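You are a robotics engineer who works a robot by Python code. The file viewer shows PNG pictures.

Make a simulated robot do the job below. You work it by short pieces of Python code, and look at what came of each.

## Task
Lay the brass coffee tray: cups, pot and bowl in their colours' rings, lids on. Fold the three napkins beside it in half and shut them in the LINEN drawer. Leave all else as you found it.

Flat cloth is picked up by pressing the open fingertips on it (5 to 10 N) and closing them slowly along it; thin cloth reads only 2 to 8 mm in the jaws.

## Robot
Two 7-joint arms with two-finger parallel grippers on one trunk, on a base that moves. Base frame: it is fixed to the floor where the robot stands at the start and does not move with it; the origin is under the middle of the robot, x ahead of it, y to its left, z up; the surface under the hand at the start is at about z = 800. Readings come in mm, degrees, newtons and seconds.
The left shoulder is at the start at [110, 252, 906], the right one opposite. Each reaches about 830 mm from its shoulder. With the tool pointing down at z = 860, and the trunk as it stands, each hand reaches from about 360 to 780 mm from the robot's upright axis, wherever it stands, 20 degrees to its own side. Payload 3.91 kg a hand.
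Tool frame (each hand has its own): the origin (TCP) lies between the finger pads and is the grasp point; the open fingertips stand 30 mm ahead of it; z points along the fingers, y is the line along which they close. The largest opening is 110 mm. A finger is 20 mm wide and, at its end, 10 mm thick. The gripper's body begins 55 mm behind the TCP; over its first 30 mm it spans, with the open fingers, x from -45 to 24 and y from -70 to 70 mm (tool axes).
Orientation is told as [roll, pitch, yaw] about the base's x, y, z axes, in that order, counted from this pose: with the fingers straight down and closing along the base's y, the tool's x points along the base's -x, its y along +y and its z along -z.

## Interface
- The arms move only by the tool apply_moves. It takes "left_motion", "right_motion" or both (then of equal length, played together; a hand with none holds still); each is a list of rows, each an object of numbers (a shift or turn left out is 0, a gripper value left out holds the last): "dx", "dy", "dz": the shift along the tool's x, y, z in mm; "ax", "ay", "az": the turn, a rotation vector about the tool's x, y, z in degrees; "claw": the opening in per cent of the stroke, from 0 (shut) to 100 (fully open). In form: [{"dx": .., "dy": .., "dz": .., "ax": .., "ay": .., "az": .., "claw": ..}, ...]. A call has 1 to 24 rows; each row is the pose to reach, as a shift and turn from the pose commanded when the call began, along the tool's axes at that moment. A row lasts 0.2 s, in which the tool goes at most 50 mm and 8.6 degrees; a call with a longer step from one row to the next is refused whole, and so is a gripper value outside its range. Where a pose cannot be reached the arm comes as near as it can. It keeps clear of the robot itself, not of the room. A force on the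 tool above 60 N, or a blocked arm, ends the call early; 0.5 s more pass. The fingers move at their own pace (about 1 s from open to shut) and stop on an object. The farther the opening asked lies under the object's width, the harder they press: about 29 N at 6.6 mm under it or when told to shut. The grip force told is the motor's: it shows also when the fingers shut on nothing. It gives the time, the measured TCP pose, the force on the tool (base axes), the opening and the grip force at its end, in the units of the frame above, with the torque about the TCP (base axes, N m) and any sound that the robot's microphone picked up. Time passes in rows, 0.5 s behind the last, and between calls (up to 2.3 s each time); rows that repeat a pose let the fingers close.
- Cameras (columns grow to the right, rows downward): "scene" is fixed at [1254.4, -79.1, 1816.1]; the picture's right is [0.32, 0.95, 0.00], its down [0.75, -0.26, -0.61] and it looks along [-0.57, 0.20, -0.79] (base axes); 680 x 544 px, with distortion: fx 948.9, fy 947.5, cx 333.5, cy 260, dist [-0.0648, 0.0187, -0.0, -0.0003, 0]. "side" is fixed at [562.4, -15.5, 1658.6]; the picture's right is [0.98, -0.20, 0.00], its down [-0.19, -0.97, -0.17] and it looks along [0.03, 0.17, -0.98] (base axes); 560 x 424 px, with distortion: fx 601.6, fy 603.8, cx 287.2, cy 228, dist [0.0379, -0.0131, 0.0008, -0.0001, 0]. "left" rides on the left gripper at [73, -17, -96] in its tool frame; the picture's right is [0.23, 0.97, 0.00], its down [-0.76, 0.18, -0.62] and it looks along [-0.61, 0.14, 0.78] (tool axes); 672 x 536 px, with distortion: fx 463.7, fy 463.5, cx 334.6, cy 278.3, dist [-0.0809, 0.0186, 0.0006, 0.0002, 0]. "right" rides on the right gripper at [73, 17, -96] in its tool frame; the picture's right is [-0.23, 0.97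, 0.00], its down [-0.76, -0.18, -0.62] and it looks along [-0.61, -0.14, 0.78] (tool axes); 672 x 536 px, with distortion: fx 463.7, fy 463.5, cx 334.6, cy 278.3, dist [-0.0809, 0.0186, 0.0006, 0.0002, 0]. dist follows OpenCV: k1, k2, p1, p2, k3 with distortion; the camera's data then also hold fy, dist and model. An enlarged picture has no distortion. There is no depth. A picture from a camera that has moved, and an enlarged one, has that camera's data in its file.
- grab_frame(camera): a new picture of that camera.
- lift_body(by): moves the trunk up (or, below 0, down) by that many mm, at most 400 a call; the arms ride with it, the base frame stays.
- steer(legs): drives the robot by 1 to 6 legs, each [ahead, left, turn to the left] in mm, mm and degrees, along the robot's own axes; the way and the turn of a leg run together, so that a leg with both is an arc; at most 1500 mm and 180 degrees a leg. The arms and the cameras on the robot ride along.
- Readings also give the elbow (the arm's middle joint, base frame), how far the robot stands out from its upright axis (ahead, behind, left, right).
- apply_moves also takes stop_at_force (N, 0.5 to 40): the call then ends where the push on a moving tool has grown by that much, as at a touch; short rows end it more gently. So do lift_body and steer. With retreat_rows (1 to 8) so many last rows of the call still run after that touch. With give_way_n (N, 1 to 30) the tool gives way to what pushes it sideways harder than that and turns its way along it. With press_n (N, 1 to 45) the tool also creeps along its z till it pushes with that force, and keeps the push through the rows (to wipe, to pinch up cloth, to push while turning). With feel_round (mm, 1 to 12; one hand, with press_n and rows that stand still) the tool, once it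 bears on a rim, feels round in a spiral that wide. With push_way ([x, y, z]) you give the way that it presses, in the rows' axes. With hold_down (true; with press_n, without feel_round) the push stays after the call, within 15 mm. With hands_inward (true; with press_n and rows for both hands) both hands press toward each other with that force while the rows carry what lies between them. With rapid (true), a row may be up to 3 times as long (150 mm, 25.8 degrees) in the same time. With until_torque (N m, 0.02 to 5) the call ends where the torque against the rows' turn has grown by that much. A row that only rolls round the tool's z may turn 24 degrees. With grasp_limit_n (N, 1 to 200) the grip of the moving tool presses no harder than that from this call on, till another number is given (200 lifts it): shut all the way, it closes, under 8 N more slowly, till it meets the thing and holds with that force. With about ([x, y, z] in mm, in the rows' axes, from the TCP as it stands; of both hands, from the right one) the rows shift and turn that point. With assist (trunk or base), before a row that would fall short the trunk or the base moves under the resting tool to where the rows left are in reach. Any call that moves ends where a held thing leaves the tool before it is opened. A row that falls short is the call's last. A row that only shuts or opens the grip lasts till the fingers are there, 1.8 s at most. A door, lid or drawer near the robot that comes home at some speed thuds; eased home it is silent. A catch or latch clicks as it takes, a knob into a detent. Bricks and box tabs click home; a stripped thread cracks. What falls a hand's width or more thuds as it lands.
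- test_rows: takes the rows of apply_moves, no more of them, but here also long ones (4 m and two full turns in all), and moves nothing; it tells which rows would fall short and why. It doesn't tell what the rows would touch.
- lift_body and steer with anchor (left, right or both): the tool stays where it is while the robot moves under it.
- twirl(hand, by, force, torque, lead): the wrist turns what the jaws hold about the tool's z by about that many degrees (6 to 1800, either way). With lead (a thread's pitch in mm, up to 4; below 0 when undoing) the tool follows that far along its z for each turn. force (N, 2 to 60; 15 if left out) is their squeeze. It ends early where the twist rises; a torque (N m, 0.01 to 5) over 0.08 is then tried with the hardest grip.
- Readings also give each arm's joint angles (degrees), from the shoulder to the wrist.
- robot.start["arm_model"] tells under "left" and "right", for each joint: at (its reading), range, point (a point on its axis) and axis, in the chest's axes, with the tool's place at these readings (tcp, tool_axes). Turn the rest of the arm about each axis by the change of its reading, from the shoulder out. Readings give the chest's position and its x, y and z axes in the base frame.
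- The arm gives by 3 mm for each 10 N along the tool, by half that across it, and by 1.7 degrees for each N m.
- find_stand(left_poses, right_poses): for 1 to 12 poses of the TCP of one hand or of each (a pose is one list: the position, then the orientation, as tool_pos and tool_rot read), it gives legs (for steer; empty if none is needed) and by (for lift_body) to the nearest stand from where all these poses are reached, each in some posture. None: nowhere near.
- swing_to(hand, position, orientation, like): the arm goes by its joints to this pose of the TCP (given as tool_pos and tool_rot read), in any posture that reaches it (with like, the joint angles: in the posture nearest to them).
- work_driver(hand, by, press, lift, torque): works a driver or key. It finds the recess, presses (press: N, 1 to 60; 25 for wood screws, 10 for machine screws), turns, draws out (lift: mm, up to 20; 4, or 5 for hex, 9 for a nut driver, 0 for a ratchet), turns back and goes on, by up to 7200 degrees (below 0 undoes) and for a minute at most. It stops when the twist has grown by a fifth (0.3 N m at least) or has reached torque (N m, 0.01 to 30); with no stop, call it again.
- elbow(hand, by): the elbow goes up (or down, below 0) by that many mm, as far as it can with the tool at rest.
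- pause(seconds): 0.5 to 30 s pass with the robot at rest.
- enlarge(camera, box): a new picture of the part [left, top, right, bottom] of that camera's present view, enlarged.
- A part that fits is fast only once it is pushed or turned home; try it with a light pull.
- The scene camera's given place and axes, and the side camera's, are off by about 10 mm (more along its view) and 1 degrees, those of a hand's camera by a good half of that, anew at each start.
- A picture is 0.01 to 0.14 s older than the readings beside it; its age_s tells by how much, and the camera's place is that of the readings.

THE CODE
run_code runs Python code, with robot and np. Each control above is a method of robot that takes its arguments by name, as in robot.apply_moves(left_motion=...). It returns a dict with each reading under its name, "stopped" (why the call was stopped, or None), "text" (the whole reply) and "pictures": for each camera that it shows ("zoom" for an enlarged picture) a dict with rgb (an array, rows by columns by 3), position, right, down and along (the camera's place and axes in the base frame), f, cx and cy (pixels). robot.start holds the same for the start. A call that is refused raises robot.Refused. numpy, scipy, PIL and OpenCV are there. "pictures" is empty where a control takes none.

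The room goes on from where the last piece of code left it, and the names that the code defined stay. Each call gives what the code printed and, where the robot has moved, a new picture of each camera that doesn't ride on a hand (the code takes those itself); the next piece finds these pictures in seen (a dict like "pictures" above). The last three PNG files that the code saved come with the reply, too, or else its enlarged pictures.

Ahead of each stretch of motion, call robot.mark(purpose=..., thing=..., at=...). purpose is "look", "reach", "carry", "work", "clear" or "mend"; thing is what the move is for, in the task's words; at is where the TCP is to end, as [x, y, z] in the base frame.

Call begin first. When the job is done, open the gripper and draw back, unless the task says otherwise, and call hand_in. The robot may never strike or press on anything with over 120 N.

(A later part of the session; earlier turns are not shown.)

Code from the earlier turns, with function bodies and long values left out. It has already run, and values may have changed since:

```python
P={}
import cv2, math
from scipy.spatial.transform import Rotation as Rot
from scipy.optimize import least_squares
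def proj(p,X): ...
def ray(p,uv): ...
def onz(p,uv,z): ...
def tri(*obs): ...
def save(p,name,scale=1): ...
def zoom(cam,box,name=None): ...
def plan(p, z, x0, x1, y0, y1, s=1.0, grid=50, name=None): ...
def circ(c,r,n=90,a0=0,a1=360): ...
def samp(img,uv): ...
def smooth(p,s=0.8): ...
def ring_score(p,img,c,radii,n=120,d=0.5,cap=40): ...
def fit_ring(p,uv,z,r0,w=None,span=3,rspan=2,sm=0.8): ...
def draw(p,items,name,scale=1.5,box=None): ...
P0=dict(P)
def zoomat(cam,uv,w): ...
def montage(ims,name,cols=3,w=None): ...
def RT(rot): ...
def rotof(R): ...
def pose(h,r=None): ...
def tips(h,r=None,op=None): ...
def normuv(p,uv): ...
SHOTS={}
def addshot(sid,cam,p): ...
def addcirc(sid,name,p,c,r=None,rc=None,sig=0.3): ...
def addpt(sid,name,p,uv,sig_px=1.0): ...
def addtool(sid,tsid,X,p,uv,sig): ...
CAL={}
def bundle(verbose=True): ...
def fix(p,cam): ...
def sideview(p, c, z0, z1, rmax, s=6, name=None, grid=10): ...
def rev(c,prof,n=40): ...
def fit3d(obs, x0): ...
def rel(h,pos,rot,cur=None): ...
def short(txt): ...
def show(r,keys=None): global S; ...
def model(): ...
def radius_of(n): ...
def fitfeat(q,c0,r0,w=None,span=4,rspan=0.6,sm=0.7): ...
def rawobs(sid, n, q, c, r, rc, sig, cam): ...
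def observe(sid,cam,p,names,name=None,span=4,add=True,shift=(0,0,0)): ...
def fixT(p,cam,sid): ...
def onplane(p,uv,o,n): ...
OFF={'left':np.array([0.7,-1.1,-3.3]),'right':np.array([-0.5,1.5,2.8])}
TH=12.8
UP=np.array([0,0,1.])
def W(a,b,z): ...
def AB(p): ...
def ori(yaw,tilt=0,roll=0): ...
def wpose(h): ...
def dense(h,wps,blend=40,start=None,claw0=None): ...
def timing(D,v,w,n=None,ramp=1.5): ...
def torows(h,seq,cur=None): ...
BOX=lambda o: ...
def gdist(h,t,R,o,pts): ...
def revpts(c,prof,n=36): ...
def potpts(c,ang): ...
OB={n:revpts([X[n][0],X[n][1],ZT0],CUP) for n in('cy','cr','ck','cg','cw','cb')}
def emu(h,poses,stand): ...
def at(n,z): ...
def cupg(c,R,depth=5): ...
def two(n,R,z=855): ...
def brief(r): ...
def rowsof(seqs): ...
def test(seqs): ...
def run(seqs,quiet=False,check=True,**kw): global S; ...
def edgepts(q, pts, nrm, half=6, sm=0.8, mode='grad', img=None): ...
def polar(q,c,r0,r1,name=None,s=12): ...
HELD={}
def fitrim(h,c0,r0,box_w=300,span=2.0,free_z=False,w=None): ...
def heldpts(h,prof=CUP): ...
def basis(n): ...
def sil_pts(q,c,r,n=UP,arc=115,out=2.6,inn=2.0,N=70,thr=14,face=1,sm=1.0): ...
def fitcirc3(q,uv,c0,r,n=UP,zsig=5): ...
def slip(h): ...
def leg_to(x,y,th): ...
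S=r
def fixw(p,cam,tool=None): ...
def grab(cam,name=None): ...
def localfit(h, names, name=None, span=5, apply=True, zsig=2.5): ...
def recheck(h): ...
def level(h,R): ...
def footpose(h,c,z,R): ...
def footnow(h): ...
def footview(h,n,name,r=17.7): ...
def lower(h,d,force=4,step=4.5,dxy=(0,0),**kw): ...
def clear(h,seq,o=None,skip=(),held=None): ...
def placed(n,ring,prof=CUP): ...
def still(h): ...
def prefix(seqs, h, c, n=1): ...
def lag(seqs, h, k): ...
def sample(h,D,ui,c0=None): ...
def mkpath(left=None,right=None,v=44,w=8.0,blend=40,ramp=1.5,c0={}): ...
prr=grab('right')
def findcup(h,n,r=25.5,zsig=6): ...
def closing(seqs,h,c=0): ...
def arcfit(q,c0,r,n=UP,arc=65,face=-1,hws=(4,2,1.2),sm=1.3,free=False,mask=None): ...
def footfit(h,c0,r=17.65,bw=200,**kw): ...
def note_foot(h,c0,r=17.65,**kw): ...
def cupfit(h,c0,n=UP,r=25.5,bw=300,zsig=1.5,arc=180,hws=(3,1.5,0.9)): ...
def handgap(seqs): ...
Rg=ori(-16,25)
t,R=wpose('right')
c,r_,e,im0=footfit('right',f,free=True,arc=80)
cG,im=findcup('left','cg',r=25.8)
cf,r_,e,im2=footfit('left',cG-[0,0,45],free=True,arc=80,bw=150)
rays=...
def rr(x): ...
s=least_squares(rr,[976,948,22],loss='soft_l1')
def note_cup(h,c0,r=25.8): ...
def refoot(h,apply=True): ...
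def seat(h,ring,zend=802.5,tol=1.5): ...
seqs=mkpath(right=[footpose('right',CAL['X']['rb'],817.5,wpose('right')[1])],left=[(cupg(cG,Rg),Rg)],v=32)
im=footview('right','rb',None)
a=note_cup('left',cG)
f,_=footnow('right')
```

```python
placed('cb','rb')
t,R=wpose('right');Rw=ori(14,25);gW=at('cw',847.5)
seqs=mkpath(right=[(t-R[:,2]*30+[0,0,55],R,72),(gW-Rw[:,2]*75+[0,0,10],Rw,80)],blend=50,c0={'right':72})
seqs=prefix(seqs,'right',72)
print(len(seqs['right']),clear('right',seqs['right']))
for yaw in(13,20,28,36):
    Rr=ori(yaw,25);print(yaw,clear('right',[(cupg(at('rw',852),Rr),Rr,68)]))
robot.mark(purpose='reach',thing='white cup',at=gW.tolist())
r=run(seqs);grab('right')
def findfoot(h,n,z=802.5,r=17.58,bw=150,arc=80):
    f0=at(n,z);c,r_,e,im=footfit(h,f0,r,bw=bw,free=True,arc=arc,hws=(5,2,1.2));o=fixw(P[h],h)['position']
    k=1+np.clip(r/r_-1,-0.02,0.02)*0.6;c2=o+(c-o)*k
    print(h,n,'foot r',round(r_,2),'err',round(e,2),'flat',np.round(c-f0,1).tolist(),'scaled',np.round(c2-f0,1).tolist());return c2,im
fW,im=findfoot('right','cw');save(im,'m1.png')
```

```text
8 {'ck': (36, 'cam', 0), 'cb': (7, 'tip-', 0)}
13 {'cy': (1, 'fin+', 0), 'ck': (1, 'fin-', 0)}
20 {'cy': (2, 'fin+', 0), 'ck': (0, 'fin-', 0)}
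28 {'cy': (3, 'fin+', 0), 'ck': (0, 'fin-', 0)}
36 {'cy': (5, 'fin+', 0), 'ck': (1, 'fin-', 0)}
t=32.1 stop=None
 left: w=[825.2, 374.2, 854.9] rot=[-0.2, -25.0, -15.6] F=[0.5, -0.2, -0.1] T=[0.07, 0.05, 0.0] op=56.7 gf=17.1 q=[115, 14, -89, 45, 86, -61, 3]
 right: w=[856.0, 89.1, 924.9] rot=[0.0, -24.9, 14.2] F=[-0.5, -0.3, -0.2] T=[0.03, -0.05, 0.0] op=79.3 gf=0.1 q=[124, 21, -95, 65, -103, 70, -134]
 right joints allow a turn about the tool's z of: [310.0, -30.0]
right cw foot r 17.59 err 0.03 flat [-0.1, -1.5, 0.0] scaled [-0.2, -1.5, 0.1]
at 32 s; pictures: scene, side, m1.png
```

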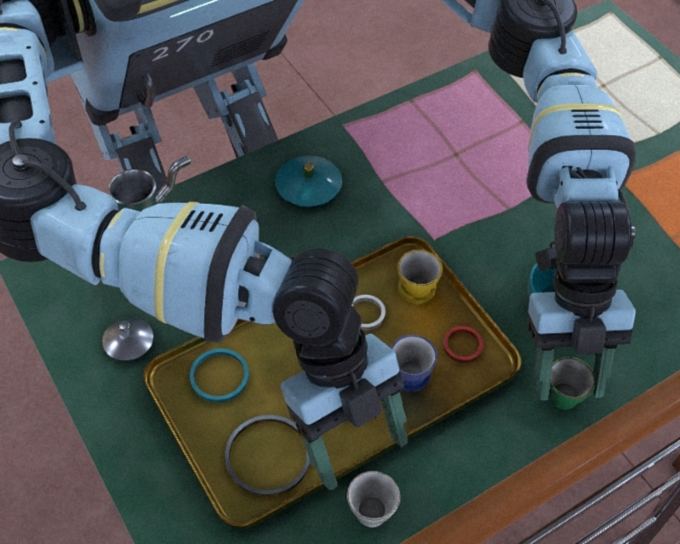

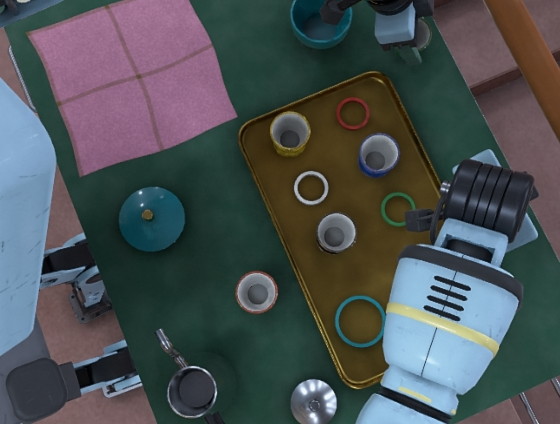

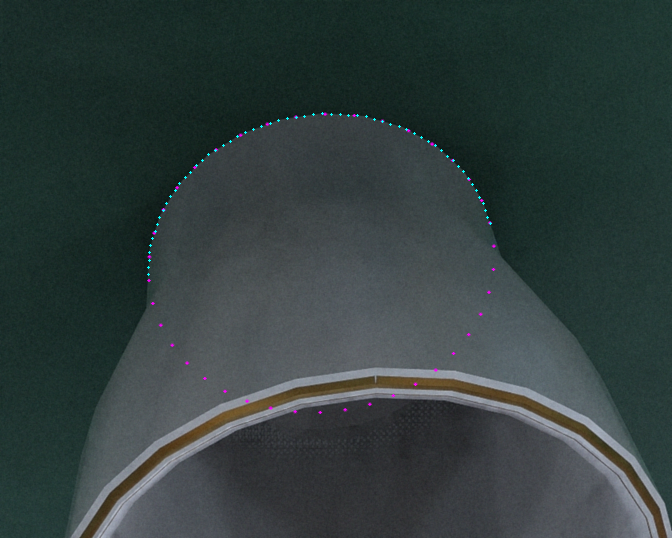

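```python
for depth in(5,13):
    for yaw in(36,48,58,66):
        Rr=ori(yaw,25);print(depth,yaw,clear('right',[(cupg(at('rw',852),Rr,depth),Rr,68)]),short(robot.test_rows(right_motion=[rel('right',p,Rr,wpose('right')) for p in(at('rw',920),at('rw',860))])['text']))
q=fixw(P['right'],'right');t,R=wpose('right');o=S['right_opening']/2
it=[np.array([[x,s*(o+y),z] for z in np.arange(-55,31,5)])@R.T+t for x,y in((10,0),(10,10),(12,16)) for s in(-1,1)]
draw(q,[(a,c) for a,c in zip(it,[(255,0,255)]*2+[(0,255,255)]*2+[(255,255,0)]*2)],'m1.png',1.8,(0,140,672,480))
```

```text
5 36 {'cy': (5, 'fin+', 0), 'ck': (1, 'fin-', 0)} ok
5 48 {'cr': (37, 'cam', 0), 'cy': (8, 'tip+', 0), 'ck': (7, 'fin-', 0), 'cb': (39, 'tip-', 0)} ok
5 58 {'cr': (37, 'cam', 0), 'cy': (13, 'tip+', 0), 'ck': (14, 'fin-', 0), 'cb': (34, 'tip-', 0)} ok
5 66 {'cr': (37, 'cam', 0), 'cy': (18, 'tip+', 0), 'ck': (20, 'fin-', 0), 'cb': (31, 'tip-', 0)} ok
13 36 {'cy': (6, 'tip+', 0), 'ck': (2, 'fin-', 0)} ok
13 48 {'cy': (9, 'tip+', 0), 'ck': (7, 'fin-', 0)} ok
13 58 {'cy': (15, 'tip+', 0), 'ck': (14, 'fin-', 0), 'cb': (35, 'tip-', 0)} ok
13 66 {'cy': (20, 'tip+', 0), 'ck': (20, 'fin-', 0), 'cb': (32, 'tip-', 0)} ok
at 32 s; pictures: scene, side, m1.png
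```

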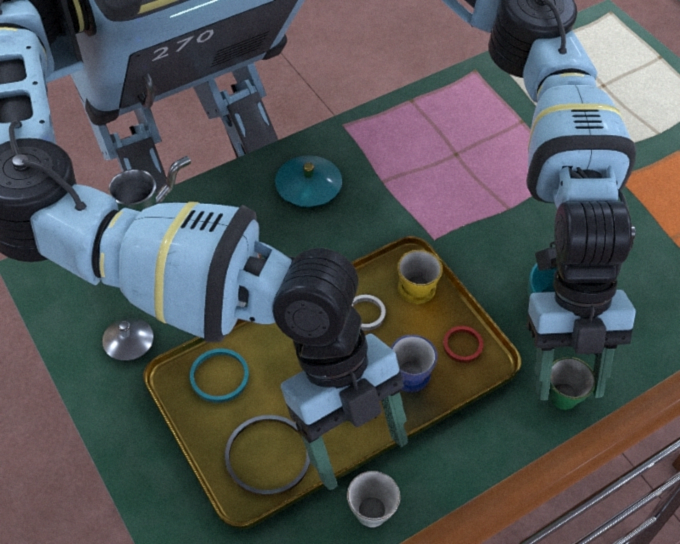

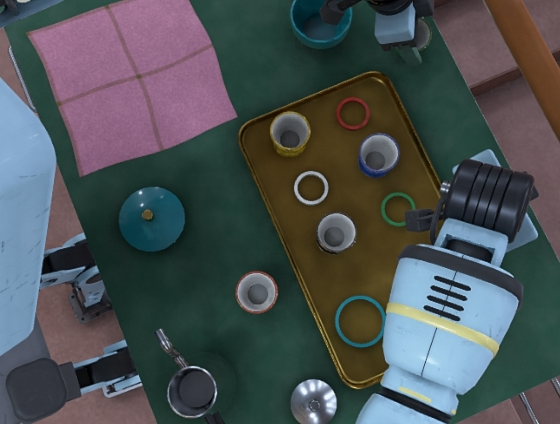

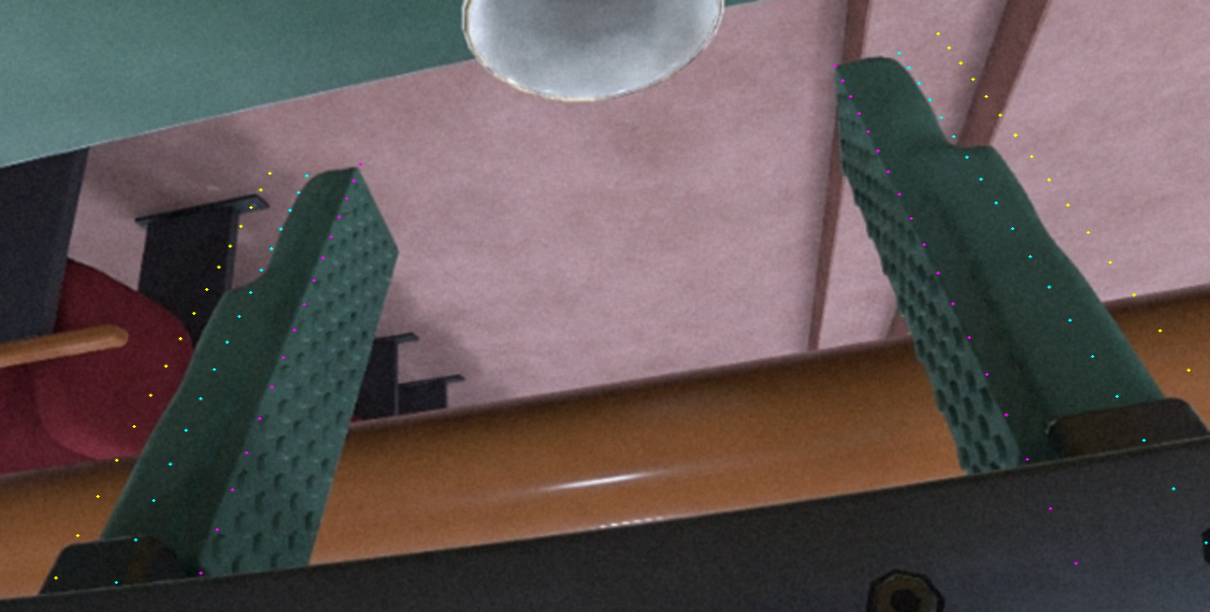

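```python
BOX=lambda o:[((-10.5,10.5),(o/2,o/2+10),(0,30),'tip+'),((-10.5,10.5),(-o/2-10,-o/2),(0,30),'tip-'),((-11,11),(o/2,o/2+14.5),(-55,0),'fin+'),((-11,11),(-o/2-14.5,-o/2),(-55,0),'fin-'),((-45,24),(-72,72),(-85,-53),'body'),((-45,45),(-66,66),(-240,-85),'wrist')]
cW=fW+[0,0,45]
seqs=mkpath(right=[(cupg(cW,Rw,6),Rw)],v=32);print(clear('right',seqs['right'],skip=['cw']))
r=run(closing(seqs,'right'),grasp_limit_n=20);grab('right');a=note_cup('right',cW)
assert 54<S['right_opening']<59
del OB['cw']
t,R=wpose('right');pw,Rpw=footpose('right',CAL['X']['rw'],866,ori(55,25))
seqs=mkpath(right=[(t+[-15,0,80],R),(pw+[45,-25,14],ori(46,25)),(pw,Rpw)],blend=60)
cl=clear('right',seqs['right'],held=heldpts('right'));print(cl);assert min(v[0] for v in cl.values())>10
robot.mark(purpose='carry',thing='white cup',at=at('rw',856).tolist())
r=run(seqs);grab('right')
montage([a,draw(fixw(P['right'],'right'),model(),None,1)],'m1.png',2)
```

```text
{}
t=34.8 stop=None
 left: w=[825.2, 374.1, 854.9] rot=[-0.2, -25.0, -15.6] F=[0.6, -0.2, -0.4] T=[0.06, 0.03, 0.0] op=56.7 gf=17.0 q=[115, 14, -89, 45, 86, -61, 3]
 right: w=[883.7, 95.9, 853.1] rot=[0.4, -25.1, 13.6] F=[-0.4, -0.2, -0.1] T=[0.06, -0.03, 0.0] op=56.7 gf=17.8 q=[117, 15, -96, 51, -104, 62, -140]
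 right joints allow a turn about the tool's z of: [320.0, -30.0]
right foot r 17.31 err 0.04 vs plan [-0.3, 0.1, -1.1] rim in tool [ 0.6 -0.2  7.1]
{'cb': (31, 'held', 5), 'ck': (29, 'held', 6), 'cy': (35, 'held', 8)}
t=37.0 stop=None
 left: w=[825.1, 374.1, 854.9] rot=[-0.2, -25.0, -15.6] F=[0.4, -0.2, -0.1] T=[0.11, 0.05, 0.02] op=56.7 gf=16.8 q=[115, 14, -89, 45, 86, -61, 3]
 right: w=[635.8, 180.2, 916.9] rot=[0.3, -25.2, 54.6] F=[0.3, -0.6, 0.5] T=[0.03, 0.07, 0.03] op=56.7 gf=17.8 q=[125, 25, -95, 107, -104, 67, -137]
 right joints allow a turn about the tool's z of: [340.0, -30.0]
at 37 s; pictures: scene, side, m1.png
```

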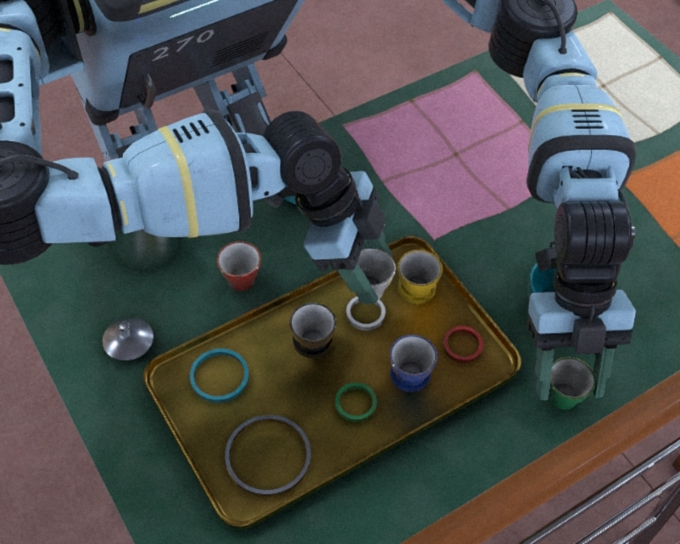

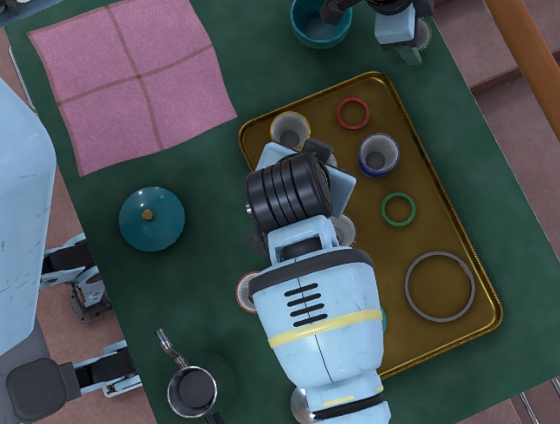

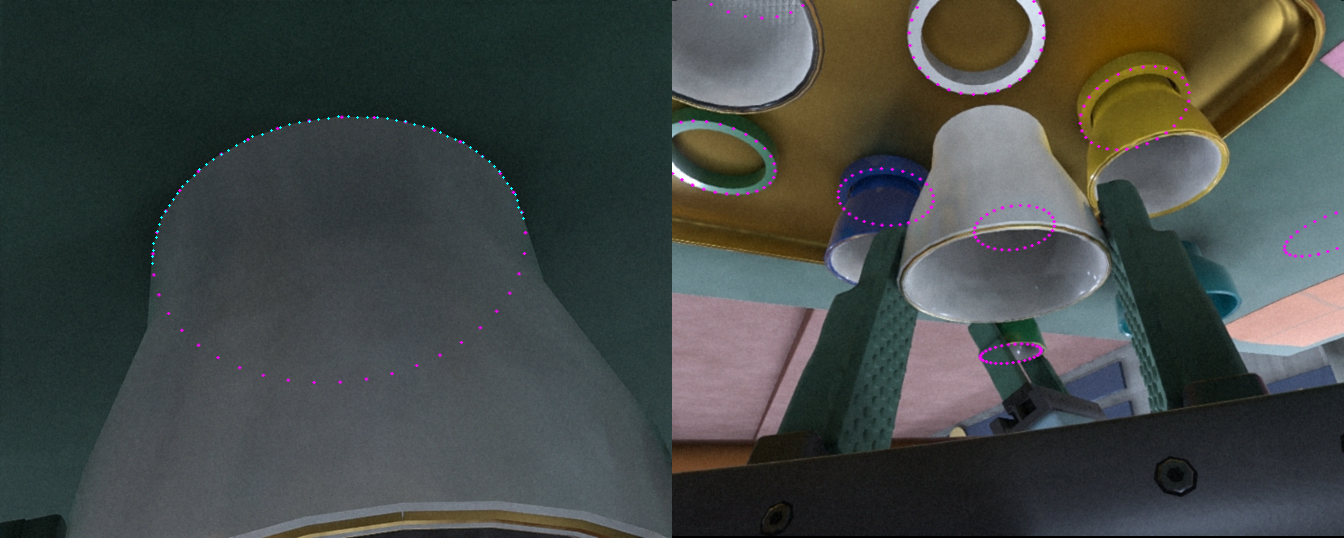

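```python
def nearfit(h,ring,arc=75):
    from scipy.optimize import minimize
    c0=CAL['X'][ring];r0=radius_of(ring);q=fixw(P[h],h);dist=np.linalg.norm(c0-q['position'])
    q=fixw(zoomat(h,proj(q,c0)[0]-[0,20],int(np.clip(3.6*r0/dist*464,160,480))),h);img=smooth(q,1.3)
    w=q['position']-c0;a0=math.degrees(math.atan2(w[1],w[0]))
    def f(x):
        s=0
        for r in(r0,r0-4.45):
            c=[x[0],x[1],c0[2]];a=samp(img,proj(q,circ(c,r-0.35,60,a0-arc,a0+arc)));b=samp(img,proj(q,circ(c,r+0.35,60,a0-arc,a0+arc)));s+=np.sqrt(np.linalg.norm(a-b,axis=1)).mean()
        return -s
    cand=sorted([(f(c0[:2]+[dx,dy]),dx,dy) for dx in np.arange(-2.4,2.5,0.4) for dy in np.arange(-2.4,2.5,0.4)])
    x0=c0[:2]+cand[0][1:];x=minimize(f,x0,method='Nelder-Mead',options=dict(initial_simplex=np.vstack([x0,x0+np.eye(2)*0.2]),xatol=0.02)).x
    c=np.r_[x,c0[2]];fo,l=footnow(h);print(h,ring,'ring seen at',np.round(c-c0,2).tolist(),'ring-foot',np.round(c-fo,2).tolist(),'lean',round(l,2))
    return c,draw(q,[circ(c,r0,40),circ(c,r0-4.45,40),(circ(fo,HELD[h].get('rf',17.6),40),(0,255,255))],None,1)
def seat(h,ring,zend=802.5,tol=2.5,name='m2.png'):
    grab(h);c,im=nearfit(h,ring);save(im,name);f,_=footnow(h);d=(c-f)[:2]
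    assert np.linalg.norm(d)<tol,d
    r=lower(h,f[2]-zend,dxy=d*0.8,quiet=True);f,l=footnow(h);print(h,'stopped by touch:',r['stopped'] is not None,'foot',f-[*c[:2],0],'F',r[h+'_force']);return r
localfit('right',['rw','rg'],'m1.png');refoot('right')
seqs=mkpath(right=[footpose('right',CAL['X']['rw'],817.5,wpose('right')[1])],v=32);print(clear('right',seqs['right'],held=heldpts('right')))
r=run(seqs,quiet=True);seat('right','rw')
```

```text
right local shift [0.29, 0.22, -0.26] res [0.0, -0.1, 0.4, -0.0, 0.8, -0.2, -0.1]
 OFF right [-1.7, -1.9, 4.7]
right foot shift in tool [-0.01, 0.1, 0.01] 0.0
{'cy': (12, 'tip+', 2), 'ck': (19, 'fin-', 2), 'cb': (36, 'tip-', 1)}
right rw ring seen at [-0.66, -0.48, 0.0] ring-foot [-1.0, -0.16, -4.21] lean 0.13
right stopped by touch: True foot [ -0.8   0.7 806.8] F [-0.1, -0.7, 1.5]
at 40 s; pictures: scene, side, m1.png, m2.png
```

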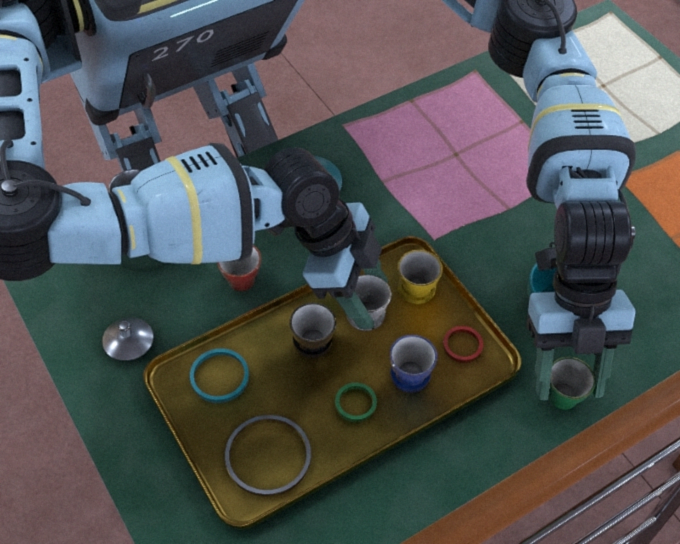

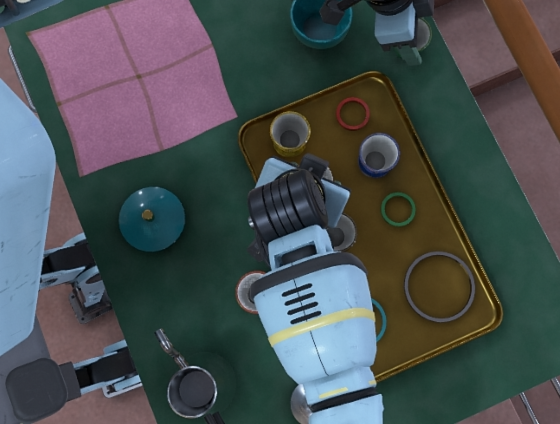

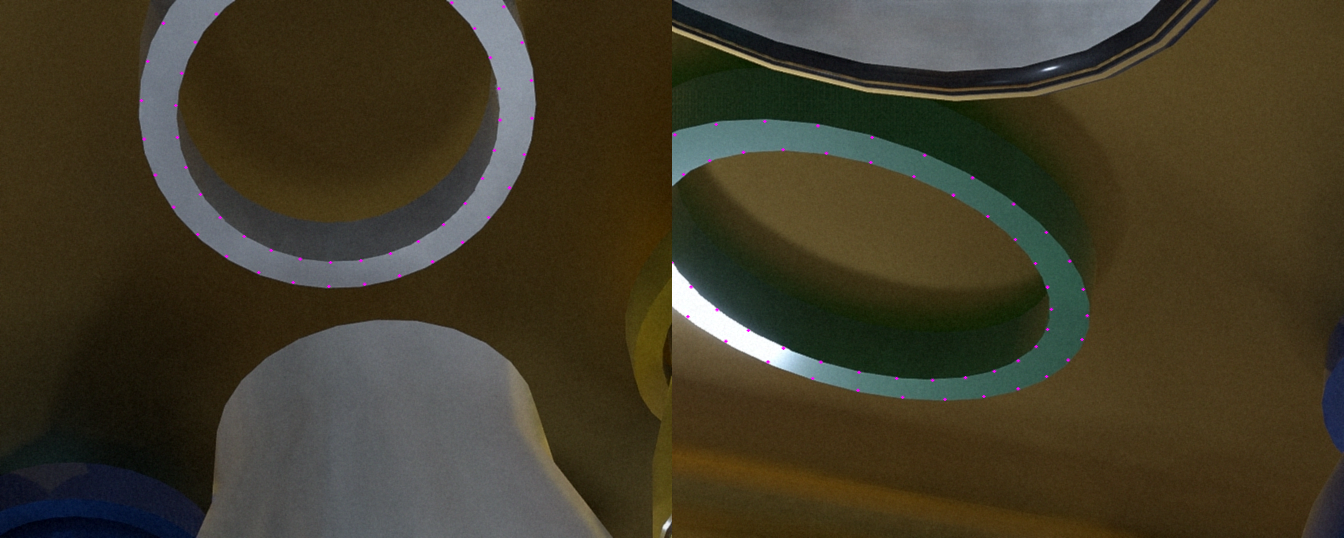

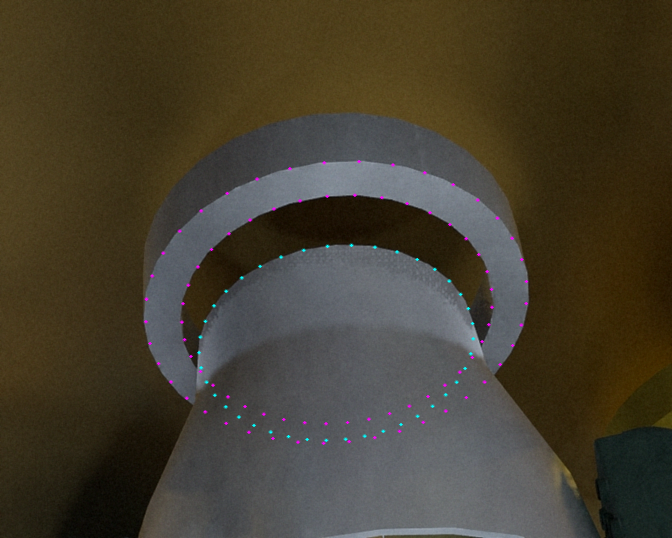

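```python
placed('cw','rw')
POT=np.array([438,-62.1,0])
def emu2(h,poses,stand,other=None):
    # the other hand is sent aside in the same test
    x0,y0,th=stand;Rz=Rot.from_euler('z',-th,degrees=True).as_matrix()
    rx,ry,rh=S['robot x, y, heading'];Rb=Rot.from_euler('z',rh,degrees=True).as_matrix()
    o='left' if h=='right' else 'right';sg=1 if o=='left' else -1
    po=Rb@np.array([480,sg*430,980])+[rx,ry,0];Ro=Rb@ori(0,10)
    ph=Rb@np.array([520,-sg*200,980])+[rx,ry,0]
    rows=[rel(h,ph,Rb@ori(0,10),wpose(h))]+[rel(h,Rb@Rz@(np.array(p,float)-[x0,y0,0])+[rx,ry,0],Rb@Rz@R,wpose(h)) for p,R in poses]
    txt=robot.test_rows(**{h+'_motion':rows,o+'_motion':[rel(o,po,Ro,wpose(o))]*len(rows)})['text']
    return short(txt)
def st(a,b): return (*W(a,b,0)[:2],TH)
for a0,b0 in[(137,48),(137,-60),(137,-100),(115,-70),(115,-100),(100,-70)]:
    s_=st(a0,b0)
    print((a0,b0),'potR',[emu2('right',[(POT+[0,0,z],ori(y,0)) for z in(990,910)],s_) for y in(-35,-70)],'ringR',[emu2('right',[(at('rs',z),ori(y,0)) for z in(990,910)],s_) for y in(-35,-70)],
      'bowl',emu2('left',[(at('bowl',z),ori(10,20)) for z in(920,845)],s_),'ring',[emu2('left',[(at('rt',z),ori(-25,tl_)) for z in(920,850)],s_) for tl_ in(0,20)],
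      'lb L/R',[emu2(h,[(at('lb',z),ori(12,0)) for z in(920,845)],s_) for h in('left','right')],'lp',emu2('right',[(at('lp',850),ori(0,0)),(at('rs',1020),ori(0,0)),(at('rs',975),ori(0,0))],s_))
```

```text
(137, 48) potR ['joint 4 at its end (1 is 33*', 'joint 4 at its end (1 is 34*'] ringR ['ok', 'ok'] bowl ok ring ['B71', 'B19'] lb L/R ['ok', 'ok'] lp ok
(137, -60) potR ['ok', 'ok'] ringR ['ok', 'ok'] bowl ok ring ['ok', 'ok'] lb L/R ['joint 4 at its end (1 is 13*', 'ok'] lp ok
(137, -100) potR ['ok', 'ok'] ringR ['ok', 'ok'] bowl ok ring ['ok', 'ok'] lb L/R ['joint 4 at its end (1 is 30*', 'B44'] lp ok
(115, -70) potR ['ok', 'ok'] ringR ['ok', 'ok'] bowl ok ring ['ok', 'ok'] lb L/R ['ok', 'ok'] lp ok
(115, -100) potR ['ok', 'ok'] ringR ['ok', 'ok'] bowl ok ring ['ok', 'ok'] lb L/R ['joint 4 at its end (1 is 4*', 'B37*'] lp ok
(100, -70) potR ['ok', 'ok'] ringR ['ok', 'ok'] bowl ok ring ['ok', 'ok'] lb L/R ['ok', 'ok'] lp ok
at 40 s; pictures: scene, side
```

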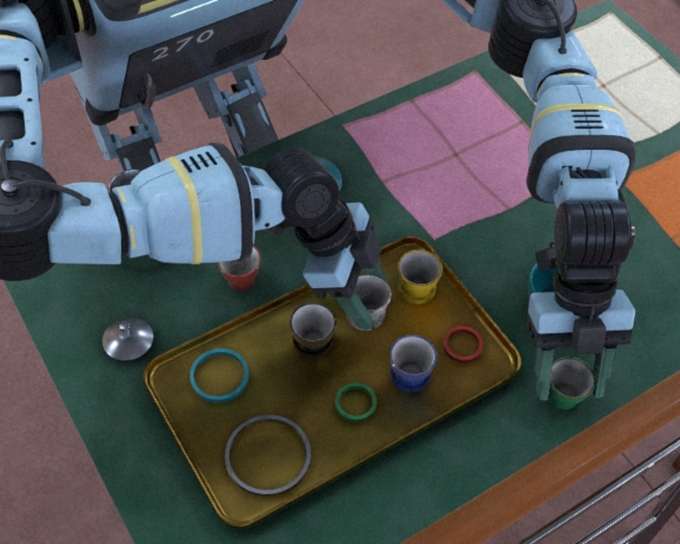

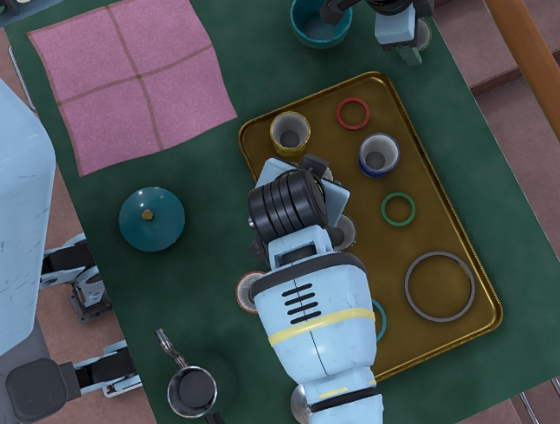

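```python
S2=st(115,-70);rx,ry,rh=S['robot x, y, heading'];dS=np.array([S2[0]-rx,S2[1]-ry,0]);print(dS)
del OB['cg']
tr,Rr=wpose('right');tl,Rl=wpose('left')
pg,Rpg=footpose('left',CAL['X']['rg'],869,ori(-30,25))
print(clear('left',[(footpose('left',CAL['X']['rg'],807,Rpg)[0],Rpg,68)]))
seqs=mkpath(right=[(tr-Rr[:,2]*30+[0,0,55],Rr,68),(W(490,-340,1010)-dS,ori(-25,0),84)],left=[(tl+[-8,0,72],Rl),(pg-dS,Rpg)],blend=50,c0={'right':68})
seqs=prefix(lag(seqs,'left',3),'right',68)
print(len(seqs['left']),clear('right',seqs['right']),clear('left',seqs['left'],held=heldpts('left')),handgap(seqs))
ride={h:[(seqs[h][-1][0]+dS*s,seqs[h][-1][1],None) for s in np.linspace(0,1,8)] for h in seqs}
print(clear('right',ride['right'],o=84),clear('left',ride['left'],held=heldpts('left')));print(test(seqs))
```

```text
[   4.4 -120.4    0. ]
{'ck': (36, 'fin-', 0), 'cb': (13, 'fin+', 0), 'cw': (34, 'cam', 0)}
18 {'cr': (38, 'cam', 0), 'cy': (11, 'tip+', 1), 'ck': (12, 'fin-', 0), 'cb': (37, 'tip-', 1), 'cw': (4, 'tip-', 0)} {'bowl': (32, 'cam', 0), 'rail': (27, 'body', 0), 'cb': (16, 'held', 17)} [159, 160, 162, 171, 178, 194, 212, 229, 241, 255, 268, 281, 293, 304, 298, 282, 268, 263]
{} {'cb': (16, 'held', 0)}
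every row is in reach
at 40 s; pictures: scene, side
```

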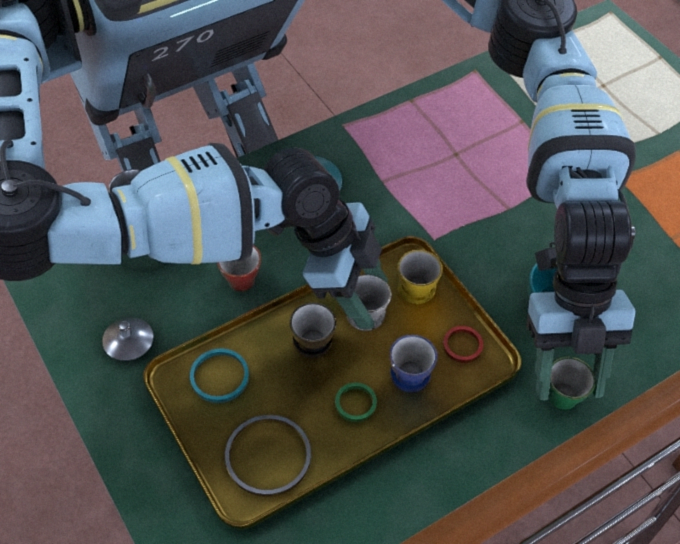

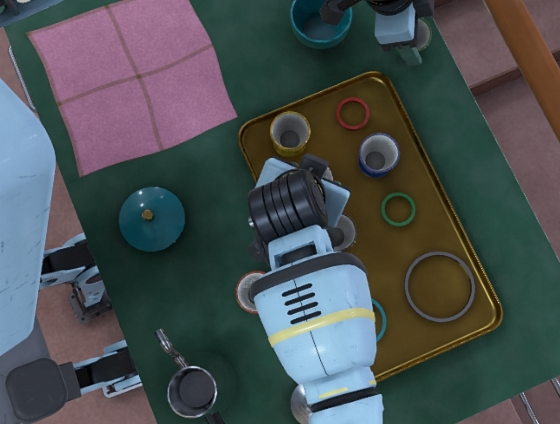

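```python
def shotcam(sid):
    cam,t,R=SHOTS[sid];p=dict(P0[cam]);p.update(position=t,right=R[0],down=R[1],along=R[2]);return fix(p,cam)
q1=shotcam('right1');q0=shotcam('right0')
q2=fixw(P0['right'],'right',tool=(np.array([503.6,-184.3,917.3])-OFF['right']+[0,0,1.5],RT([-0.2,0.2,-13.0])))
print('small foot',tri((q1,np.array([254,293])/1.5),(q2,np.array([347,372])/1.5)))
def lineplane(q,a,b):
    d=ray(q,[a,b]);n=np.cross(d[0],d[1]);return q['position'],n/np.linalg.norm(n)
for nm,pl2 in(('long bar',lineplane(q2,np.array([233,155])/1.5,np.array([203,445])/1.5)),('long bar0',lineplane(q0,(64,160),(3,390)))):
    print(nm,onplane(q1,np.array([(198,52),(130,300),(75,500),(65,535)])/1.5,*pl2))
pl3=lineplane(q2,np.array([482,395])/1.5,np.array([345,668])/1.5)
print('bar 2',onplane(q1,np.array([(360,298),(262,402)])/1.5,*pl3))
```

```text
small foot (array([ 926.1, -681.1,   38.2]), [0.1, 0.1])
long bar [[ 516.  -638.8  -93.8]
 [ 610.  -429.6  727.7]
 [ 715.2 -491.8  844.2]
 [ 751.5 -528.6  842.7]]
long bar0 [[ 493.3 -510.4  202.7]
 [ 691.4 -581.1  518.9]
 [ 862.1 -699.9  656.3]
 [ 901.5 -734.6  670.9]]
bar 2 [[ 780.7 -333.8  466.5]
 [ 774.8 -405.5  664.5]]
at 40 s; pictures: none, as the robot has not moved
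```

```python
robot.mark(purpose='carry',thing='green cup (left hand); right hand lets go of the white cup',at=at('rg',856).tolist())
r=run(seqs,quiet=True)
r=robot.steer(legs=[leg_to(*S2)]);S=r;brief(r);print(r['robot x, y, heading'])
grab('left');draw(fixw(P['left'],'left'),model(),'m1.png',1)
```

```text
t=45.5 stop=None
 left: w=[752.9, 127.5, 919.6] rot=[-0.3, -25.1, -29.8] F=[0.3, -0.4, -0.4] T=[0.08, 0.04, 0.02] op=56.7 gf=17.5 q=[121, 18, -89, 76, 84, -67, 16]
 right: w=[555.4, -223.8, 1011.9] rot=[-0.5, 0.1, -24.6] F=[-0.1, -0.2, -0.2] T=[0.02, -0.01, 0.01] op=82.7 gf=0.1 q=[141, 64, -91, 130, -71, 98, -76]
[126.6, -39.1, 13.0]
at 45 s; pictures: scene, side, m1.png
```

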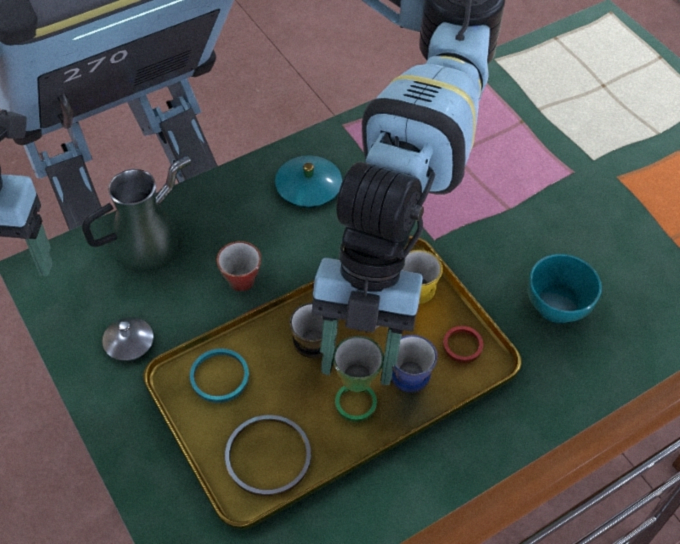

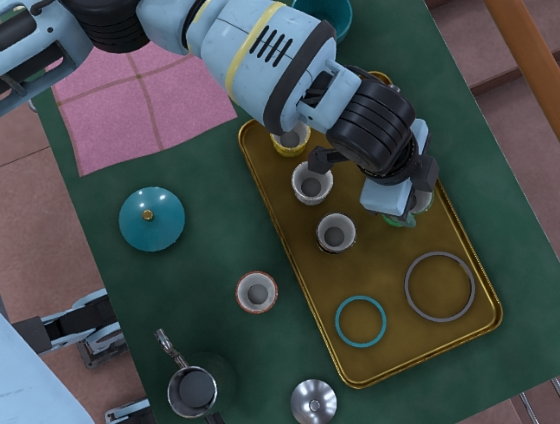

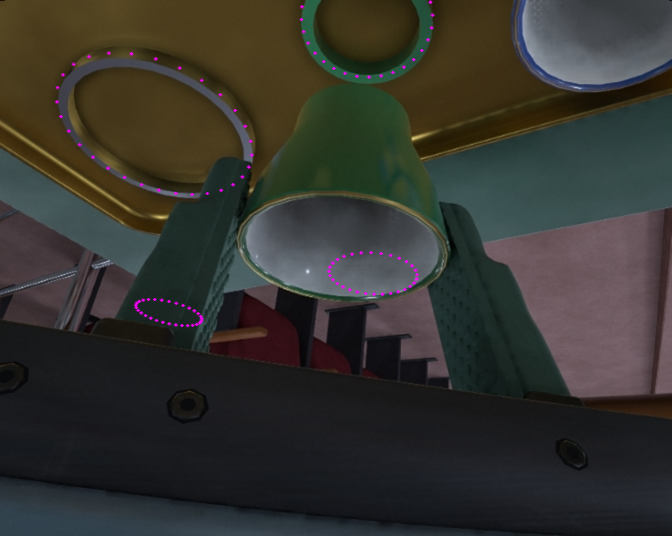

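```python
d=localfit('left',['rg','rs'],'m1.png',span=6);refoot('left')
seqs=mkpath(left=[footpose('left',CAL['X']['rg'],817.5,wpose('left')[1])],v=32);print(clear('left',seqs['left'],held=heldpts('left')))
```

```text
left local shift [-2.68, 0.53, -0.77] res [0.1, 0.0, 0.3, -0.4, -0.1, -0.1, -0.3]
 OFF left [-3.6, 0.5, -3.0]
left foot shift in tool [0.1, 0.05, -0.05] 0.05
{'cb': (19, 'fin+', 3)}
at 45 s; pictures: m1.png
```

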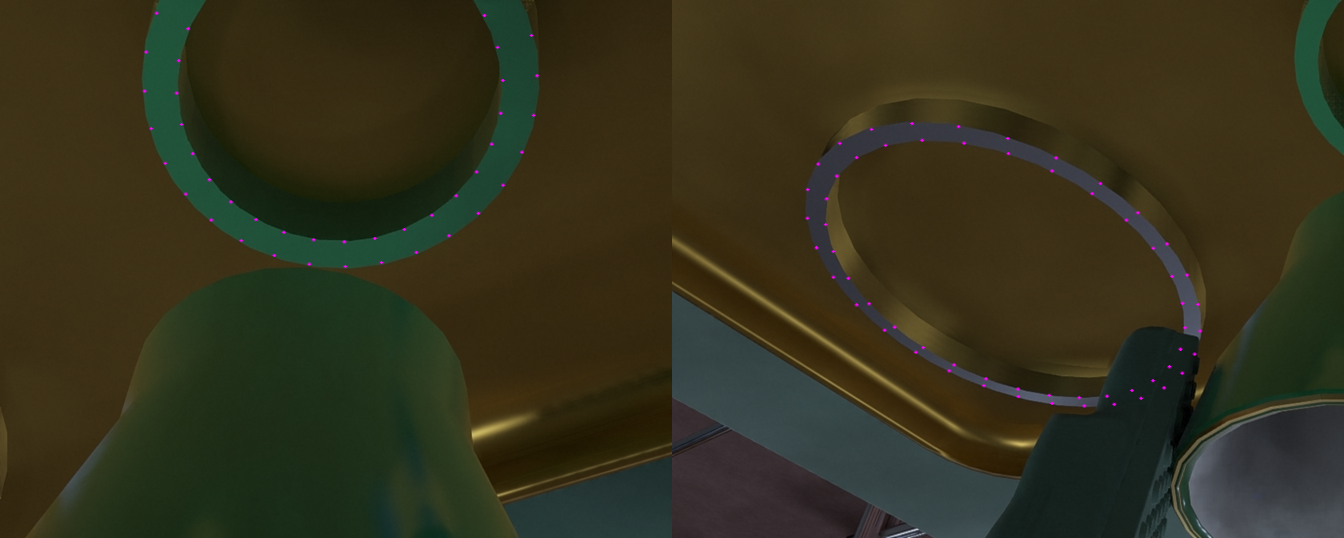

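```python
r=run(seqs,quiet=True);seat('left','rg')
assert footnow('left')[0][2]<809
placed('cg','rg')
tl,Rl=wpose('left');Rr_=ori(-38,10);gR=at('cr',847.5)
seqs=mkpath(left=[(tl-Rl[:,2]*30+[0,0,60],Rl,68),(gR-Rr_[:,2]*75+[0,0,5],Rr_,80)],blend=50,c0={'left':68})
seqs=prefix(seqs,'left',68);cl=clear('left',seqs['left']);print(cl,clear('left',[(cupg(gR,Rr_),Rr_,80)],skip=['cr']))
print(handgap({'left':seqs['left'],'right':[still('right')]*len(seqs['left'])}))
robot.mark(purpose='reach',thing='red cup',at=gR.tolist())
r=run(seqs);grab('left');cR,im=findcup('left','cr',r=25.8);save(im,'m1.png')
```

```text
left rg ring seen at [-0.24, 0.14, 0.0] ring-foot [-0.26, 1.45, -4.08] lean 0.13
left stopped by touch: True foot [  0.2   0.2 806.7] F [0.6, -0.5, 0.5]
{'ck': (36, 'fin-', 0), 'cb': (12, 'fin+', 0), 'cw': (33, 'cam', 0), 'cg': (5, 'tip-', 1)} {'pot': (34, 'wrist', 0)}
[270, 270, 266, 246, 217, 190, 168, 154, 140, 132]
t=50.8 stop=None
 left: w=[521.5, 53.5, 926.4] rot=[0.2, -9.9, -37.9] F=[0.3, 0.0, 0.4] T=[0.03, 0.04, 0.0] op=79.6 gf=0.1 q=[125, 20, -89, 117, 87, -83, 47]
 right: w=[555.7, -224.6, 1011.7] rot=[-0.4, 0.1, -24.6] F=[-0.1, 0.0, 0.1] T=[0.01, -0.01, 0.0] op=82.7 gf=0.1 q=[141, 64, -91, 130, -72, 98, -76]
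 left joints allow a turn about the tool's z of: [210.0, -120.0]
left cr seen at [-5.5, 2.1, 6.0] 0.23
at 51 s; pictures: scene, side, m2.png, m1.png
```

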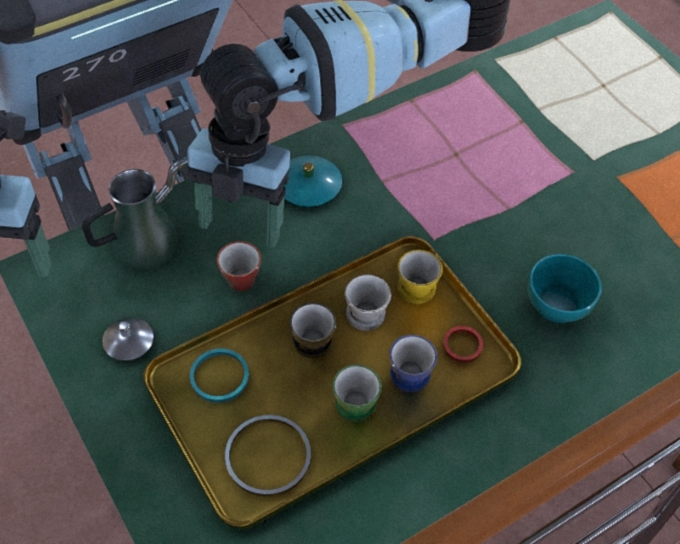

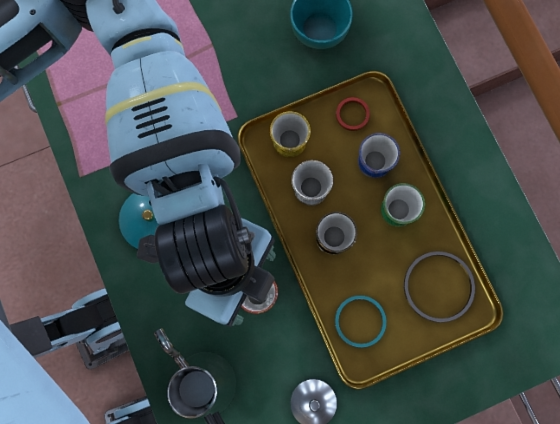

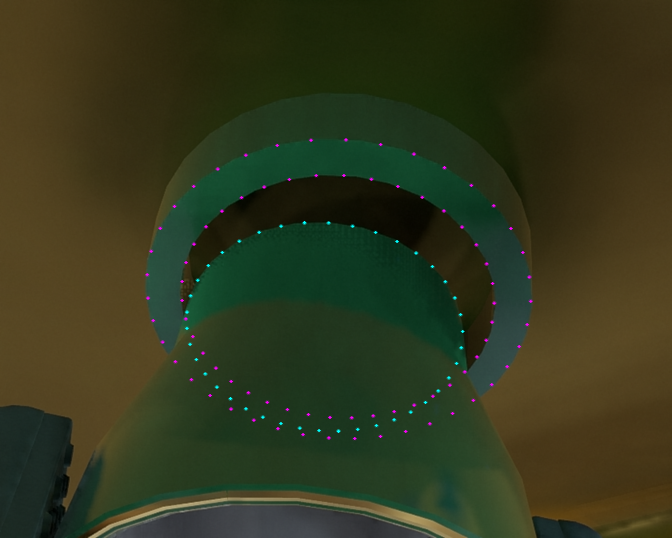

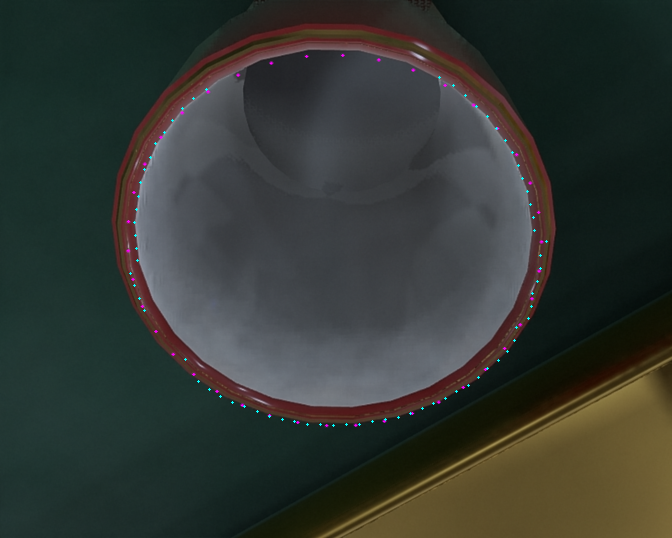

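```python
c0=at('cr',847.5);c,e,im=cupfit('left',c0+[-3,2,0],r=25.7,bw=220,zsig=4,hws=(6,2.5,1.0));print(c-c0,e);save(im,'m1.png');cR=c
```

```text
[-3.8  0.9 -0.9] 0.09673543099527394
at 51 s; pictures: m1.png
```

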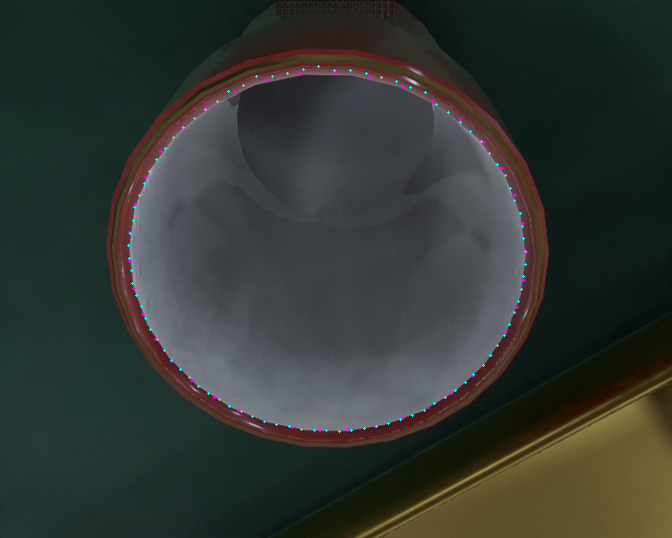

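```python
robot.mark(purpose='reach',thing='red cup',at=cR.tolist())
seqs=mkpath(left=[(cupg(cR,Rr_),Rr_)],v=32);print(clear('left',seqs['left'],skip=['cr']))
r=run(closing(seqs,'left'),quiet=True,grasp_limit_n=20);print(S['left_opening']);grab('left');a=note_cup('left',cR)
assert 54<S['left_opening']<59
del OB['cr']
t,R=wpose('left');pr_,Rpr=footpose('left',CAL['X']['rr'],872,ori(-34,10));Rpot=ori(-55,0)
seqs=mkpath(left=[(t+[0,0,85],R),(pr_+[-45,-55,8],Rpr),(pr_,Rpr)],right=[(POT+[0,0,1000],Rpot,84)],blend=60)
cl=clear('left',seqs['left'],held=heldpts('left'));print(cl,clear('right',seqs['right']),handgap(seqs),clear('left',[(footpose('left',CAL['X']['rr'],807,Rpr)[0],Rpr,68)]));print(test(seqs))
save(a,'m1.png')
```

```text
{'pot': (31, 'wrist', 3)}
55.4
left foot r 17.53 err 0.05 vs plan [-0.3, 0.5, -0.3] rim in tool [ 1.1 -0.4  4.5]
{'pot': (38, 'body', 0), 'ck': (33, 'held', 4), 'cw': (28, 'held', 6), 'cy': (34, 'held', 7), 'cb': (30, 'held', 7)} {} [125, 105, 110, 127, 153, 185, 220, 255, 287, 299] {'cy': (37, 'fin-', 0), 'cb': (18, 'tip-', 0)}
every row is in reach
at 53 s; pictures: scene, side, m1.png
```

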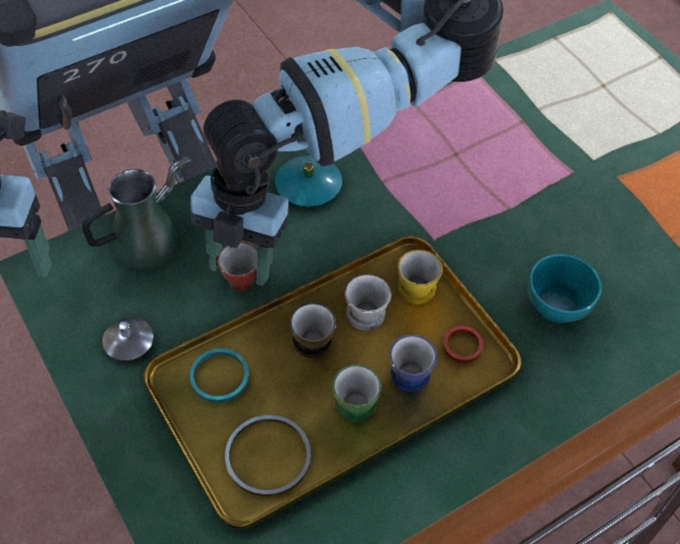

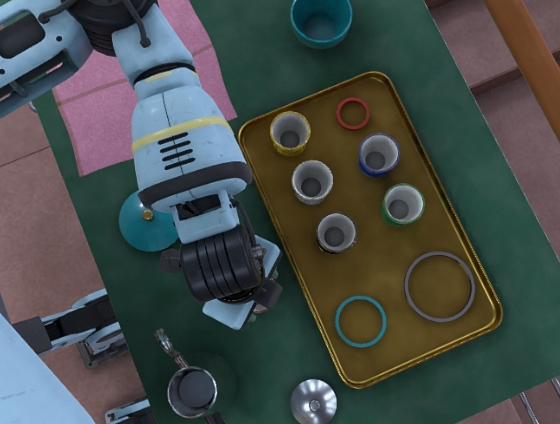

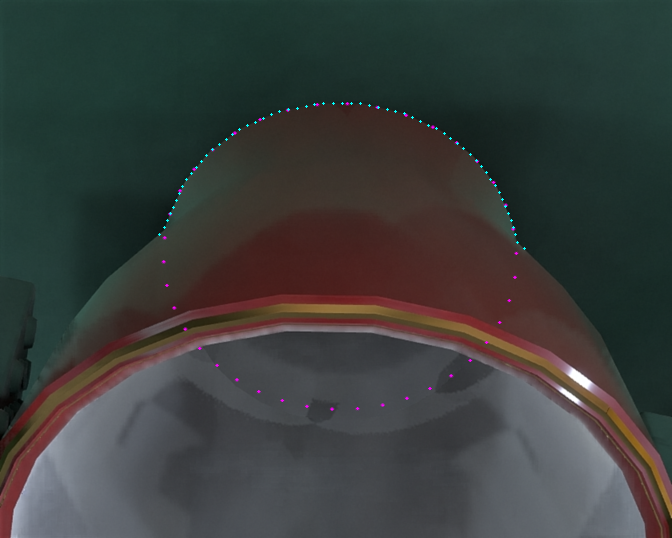

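```python
robot.mark(purpose='carry',thing='red cup (left hand), reach for the pot (right hand)',at=at('rr',856).tolist())
r=run(seqs);grab('left');grab('right')
localfit('left',['rr'],'m1.png',span=6,zsig=1.5);im=refoot('left')
q=fixw(P['right'],'right');draw(q,[circ(POT+[0,0,925.2],29.9,40),circ(POT+[0,0,802.5],42.5,40)],'m2.png',1.5)
```

```text
t=55.6 stop=None
 left: w=[719.5, 281.7, 922.7] rot=[-0.2, -9.9, -33.5] F=[0.4, -0.2, -0.4] T=[0.05, 0.02, -0.01] op=55.4 gf=19.0 q=[122, 29, -88, 70, 92, -83, -5]
 right: w=[437.9, -62.7, 999.7] rot=[0.1, -0.2, -54.8] F=[0.0, -0.3, 0.1] T=[0.03, 0.0, 0.0] op=82.7 gf=0.1 q=[146, 30, -91, 136, -67, 82, -8]
 left joints allow a turn about the tool's z of: [160.0, -180.0]
 right joints allow a turn about the tool's z of: [190.0, -60.0]
left local shift [0.15, -2.2, -0.12] res [0.0, 0.0, 0.0, -0.1]
 OFF left [-3.5, -1.6, -3.1]
left foot shift in tool [-0.03, -0.1, 0.01] 0.05
at 56 s; pictures: scene, side, m1.png, m2.png
```

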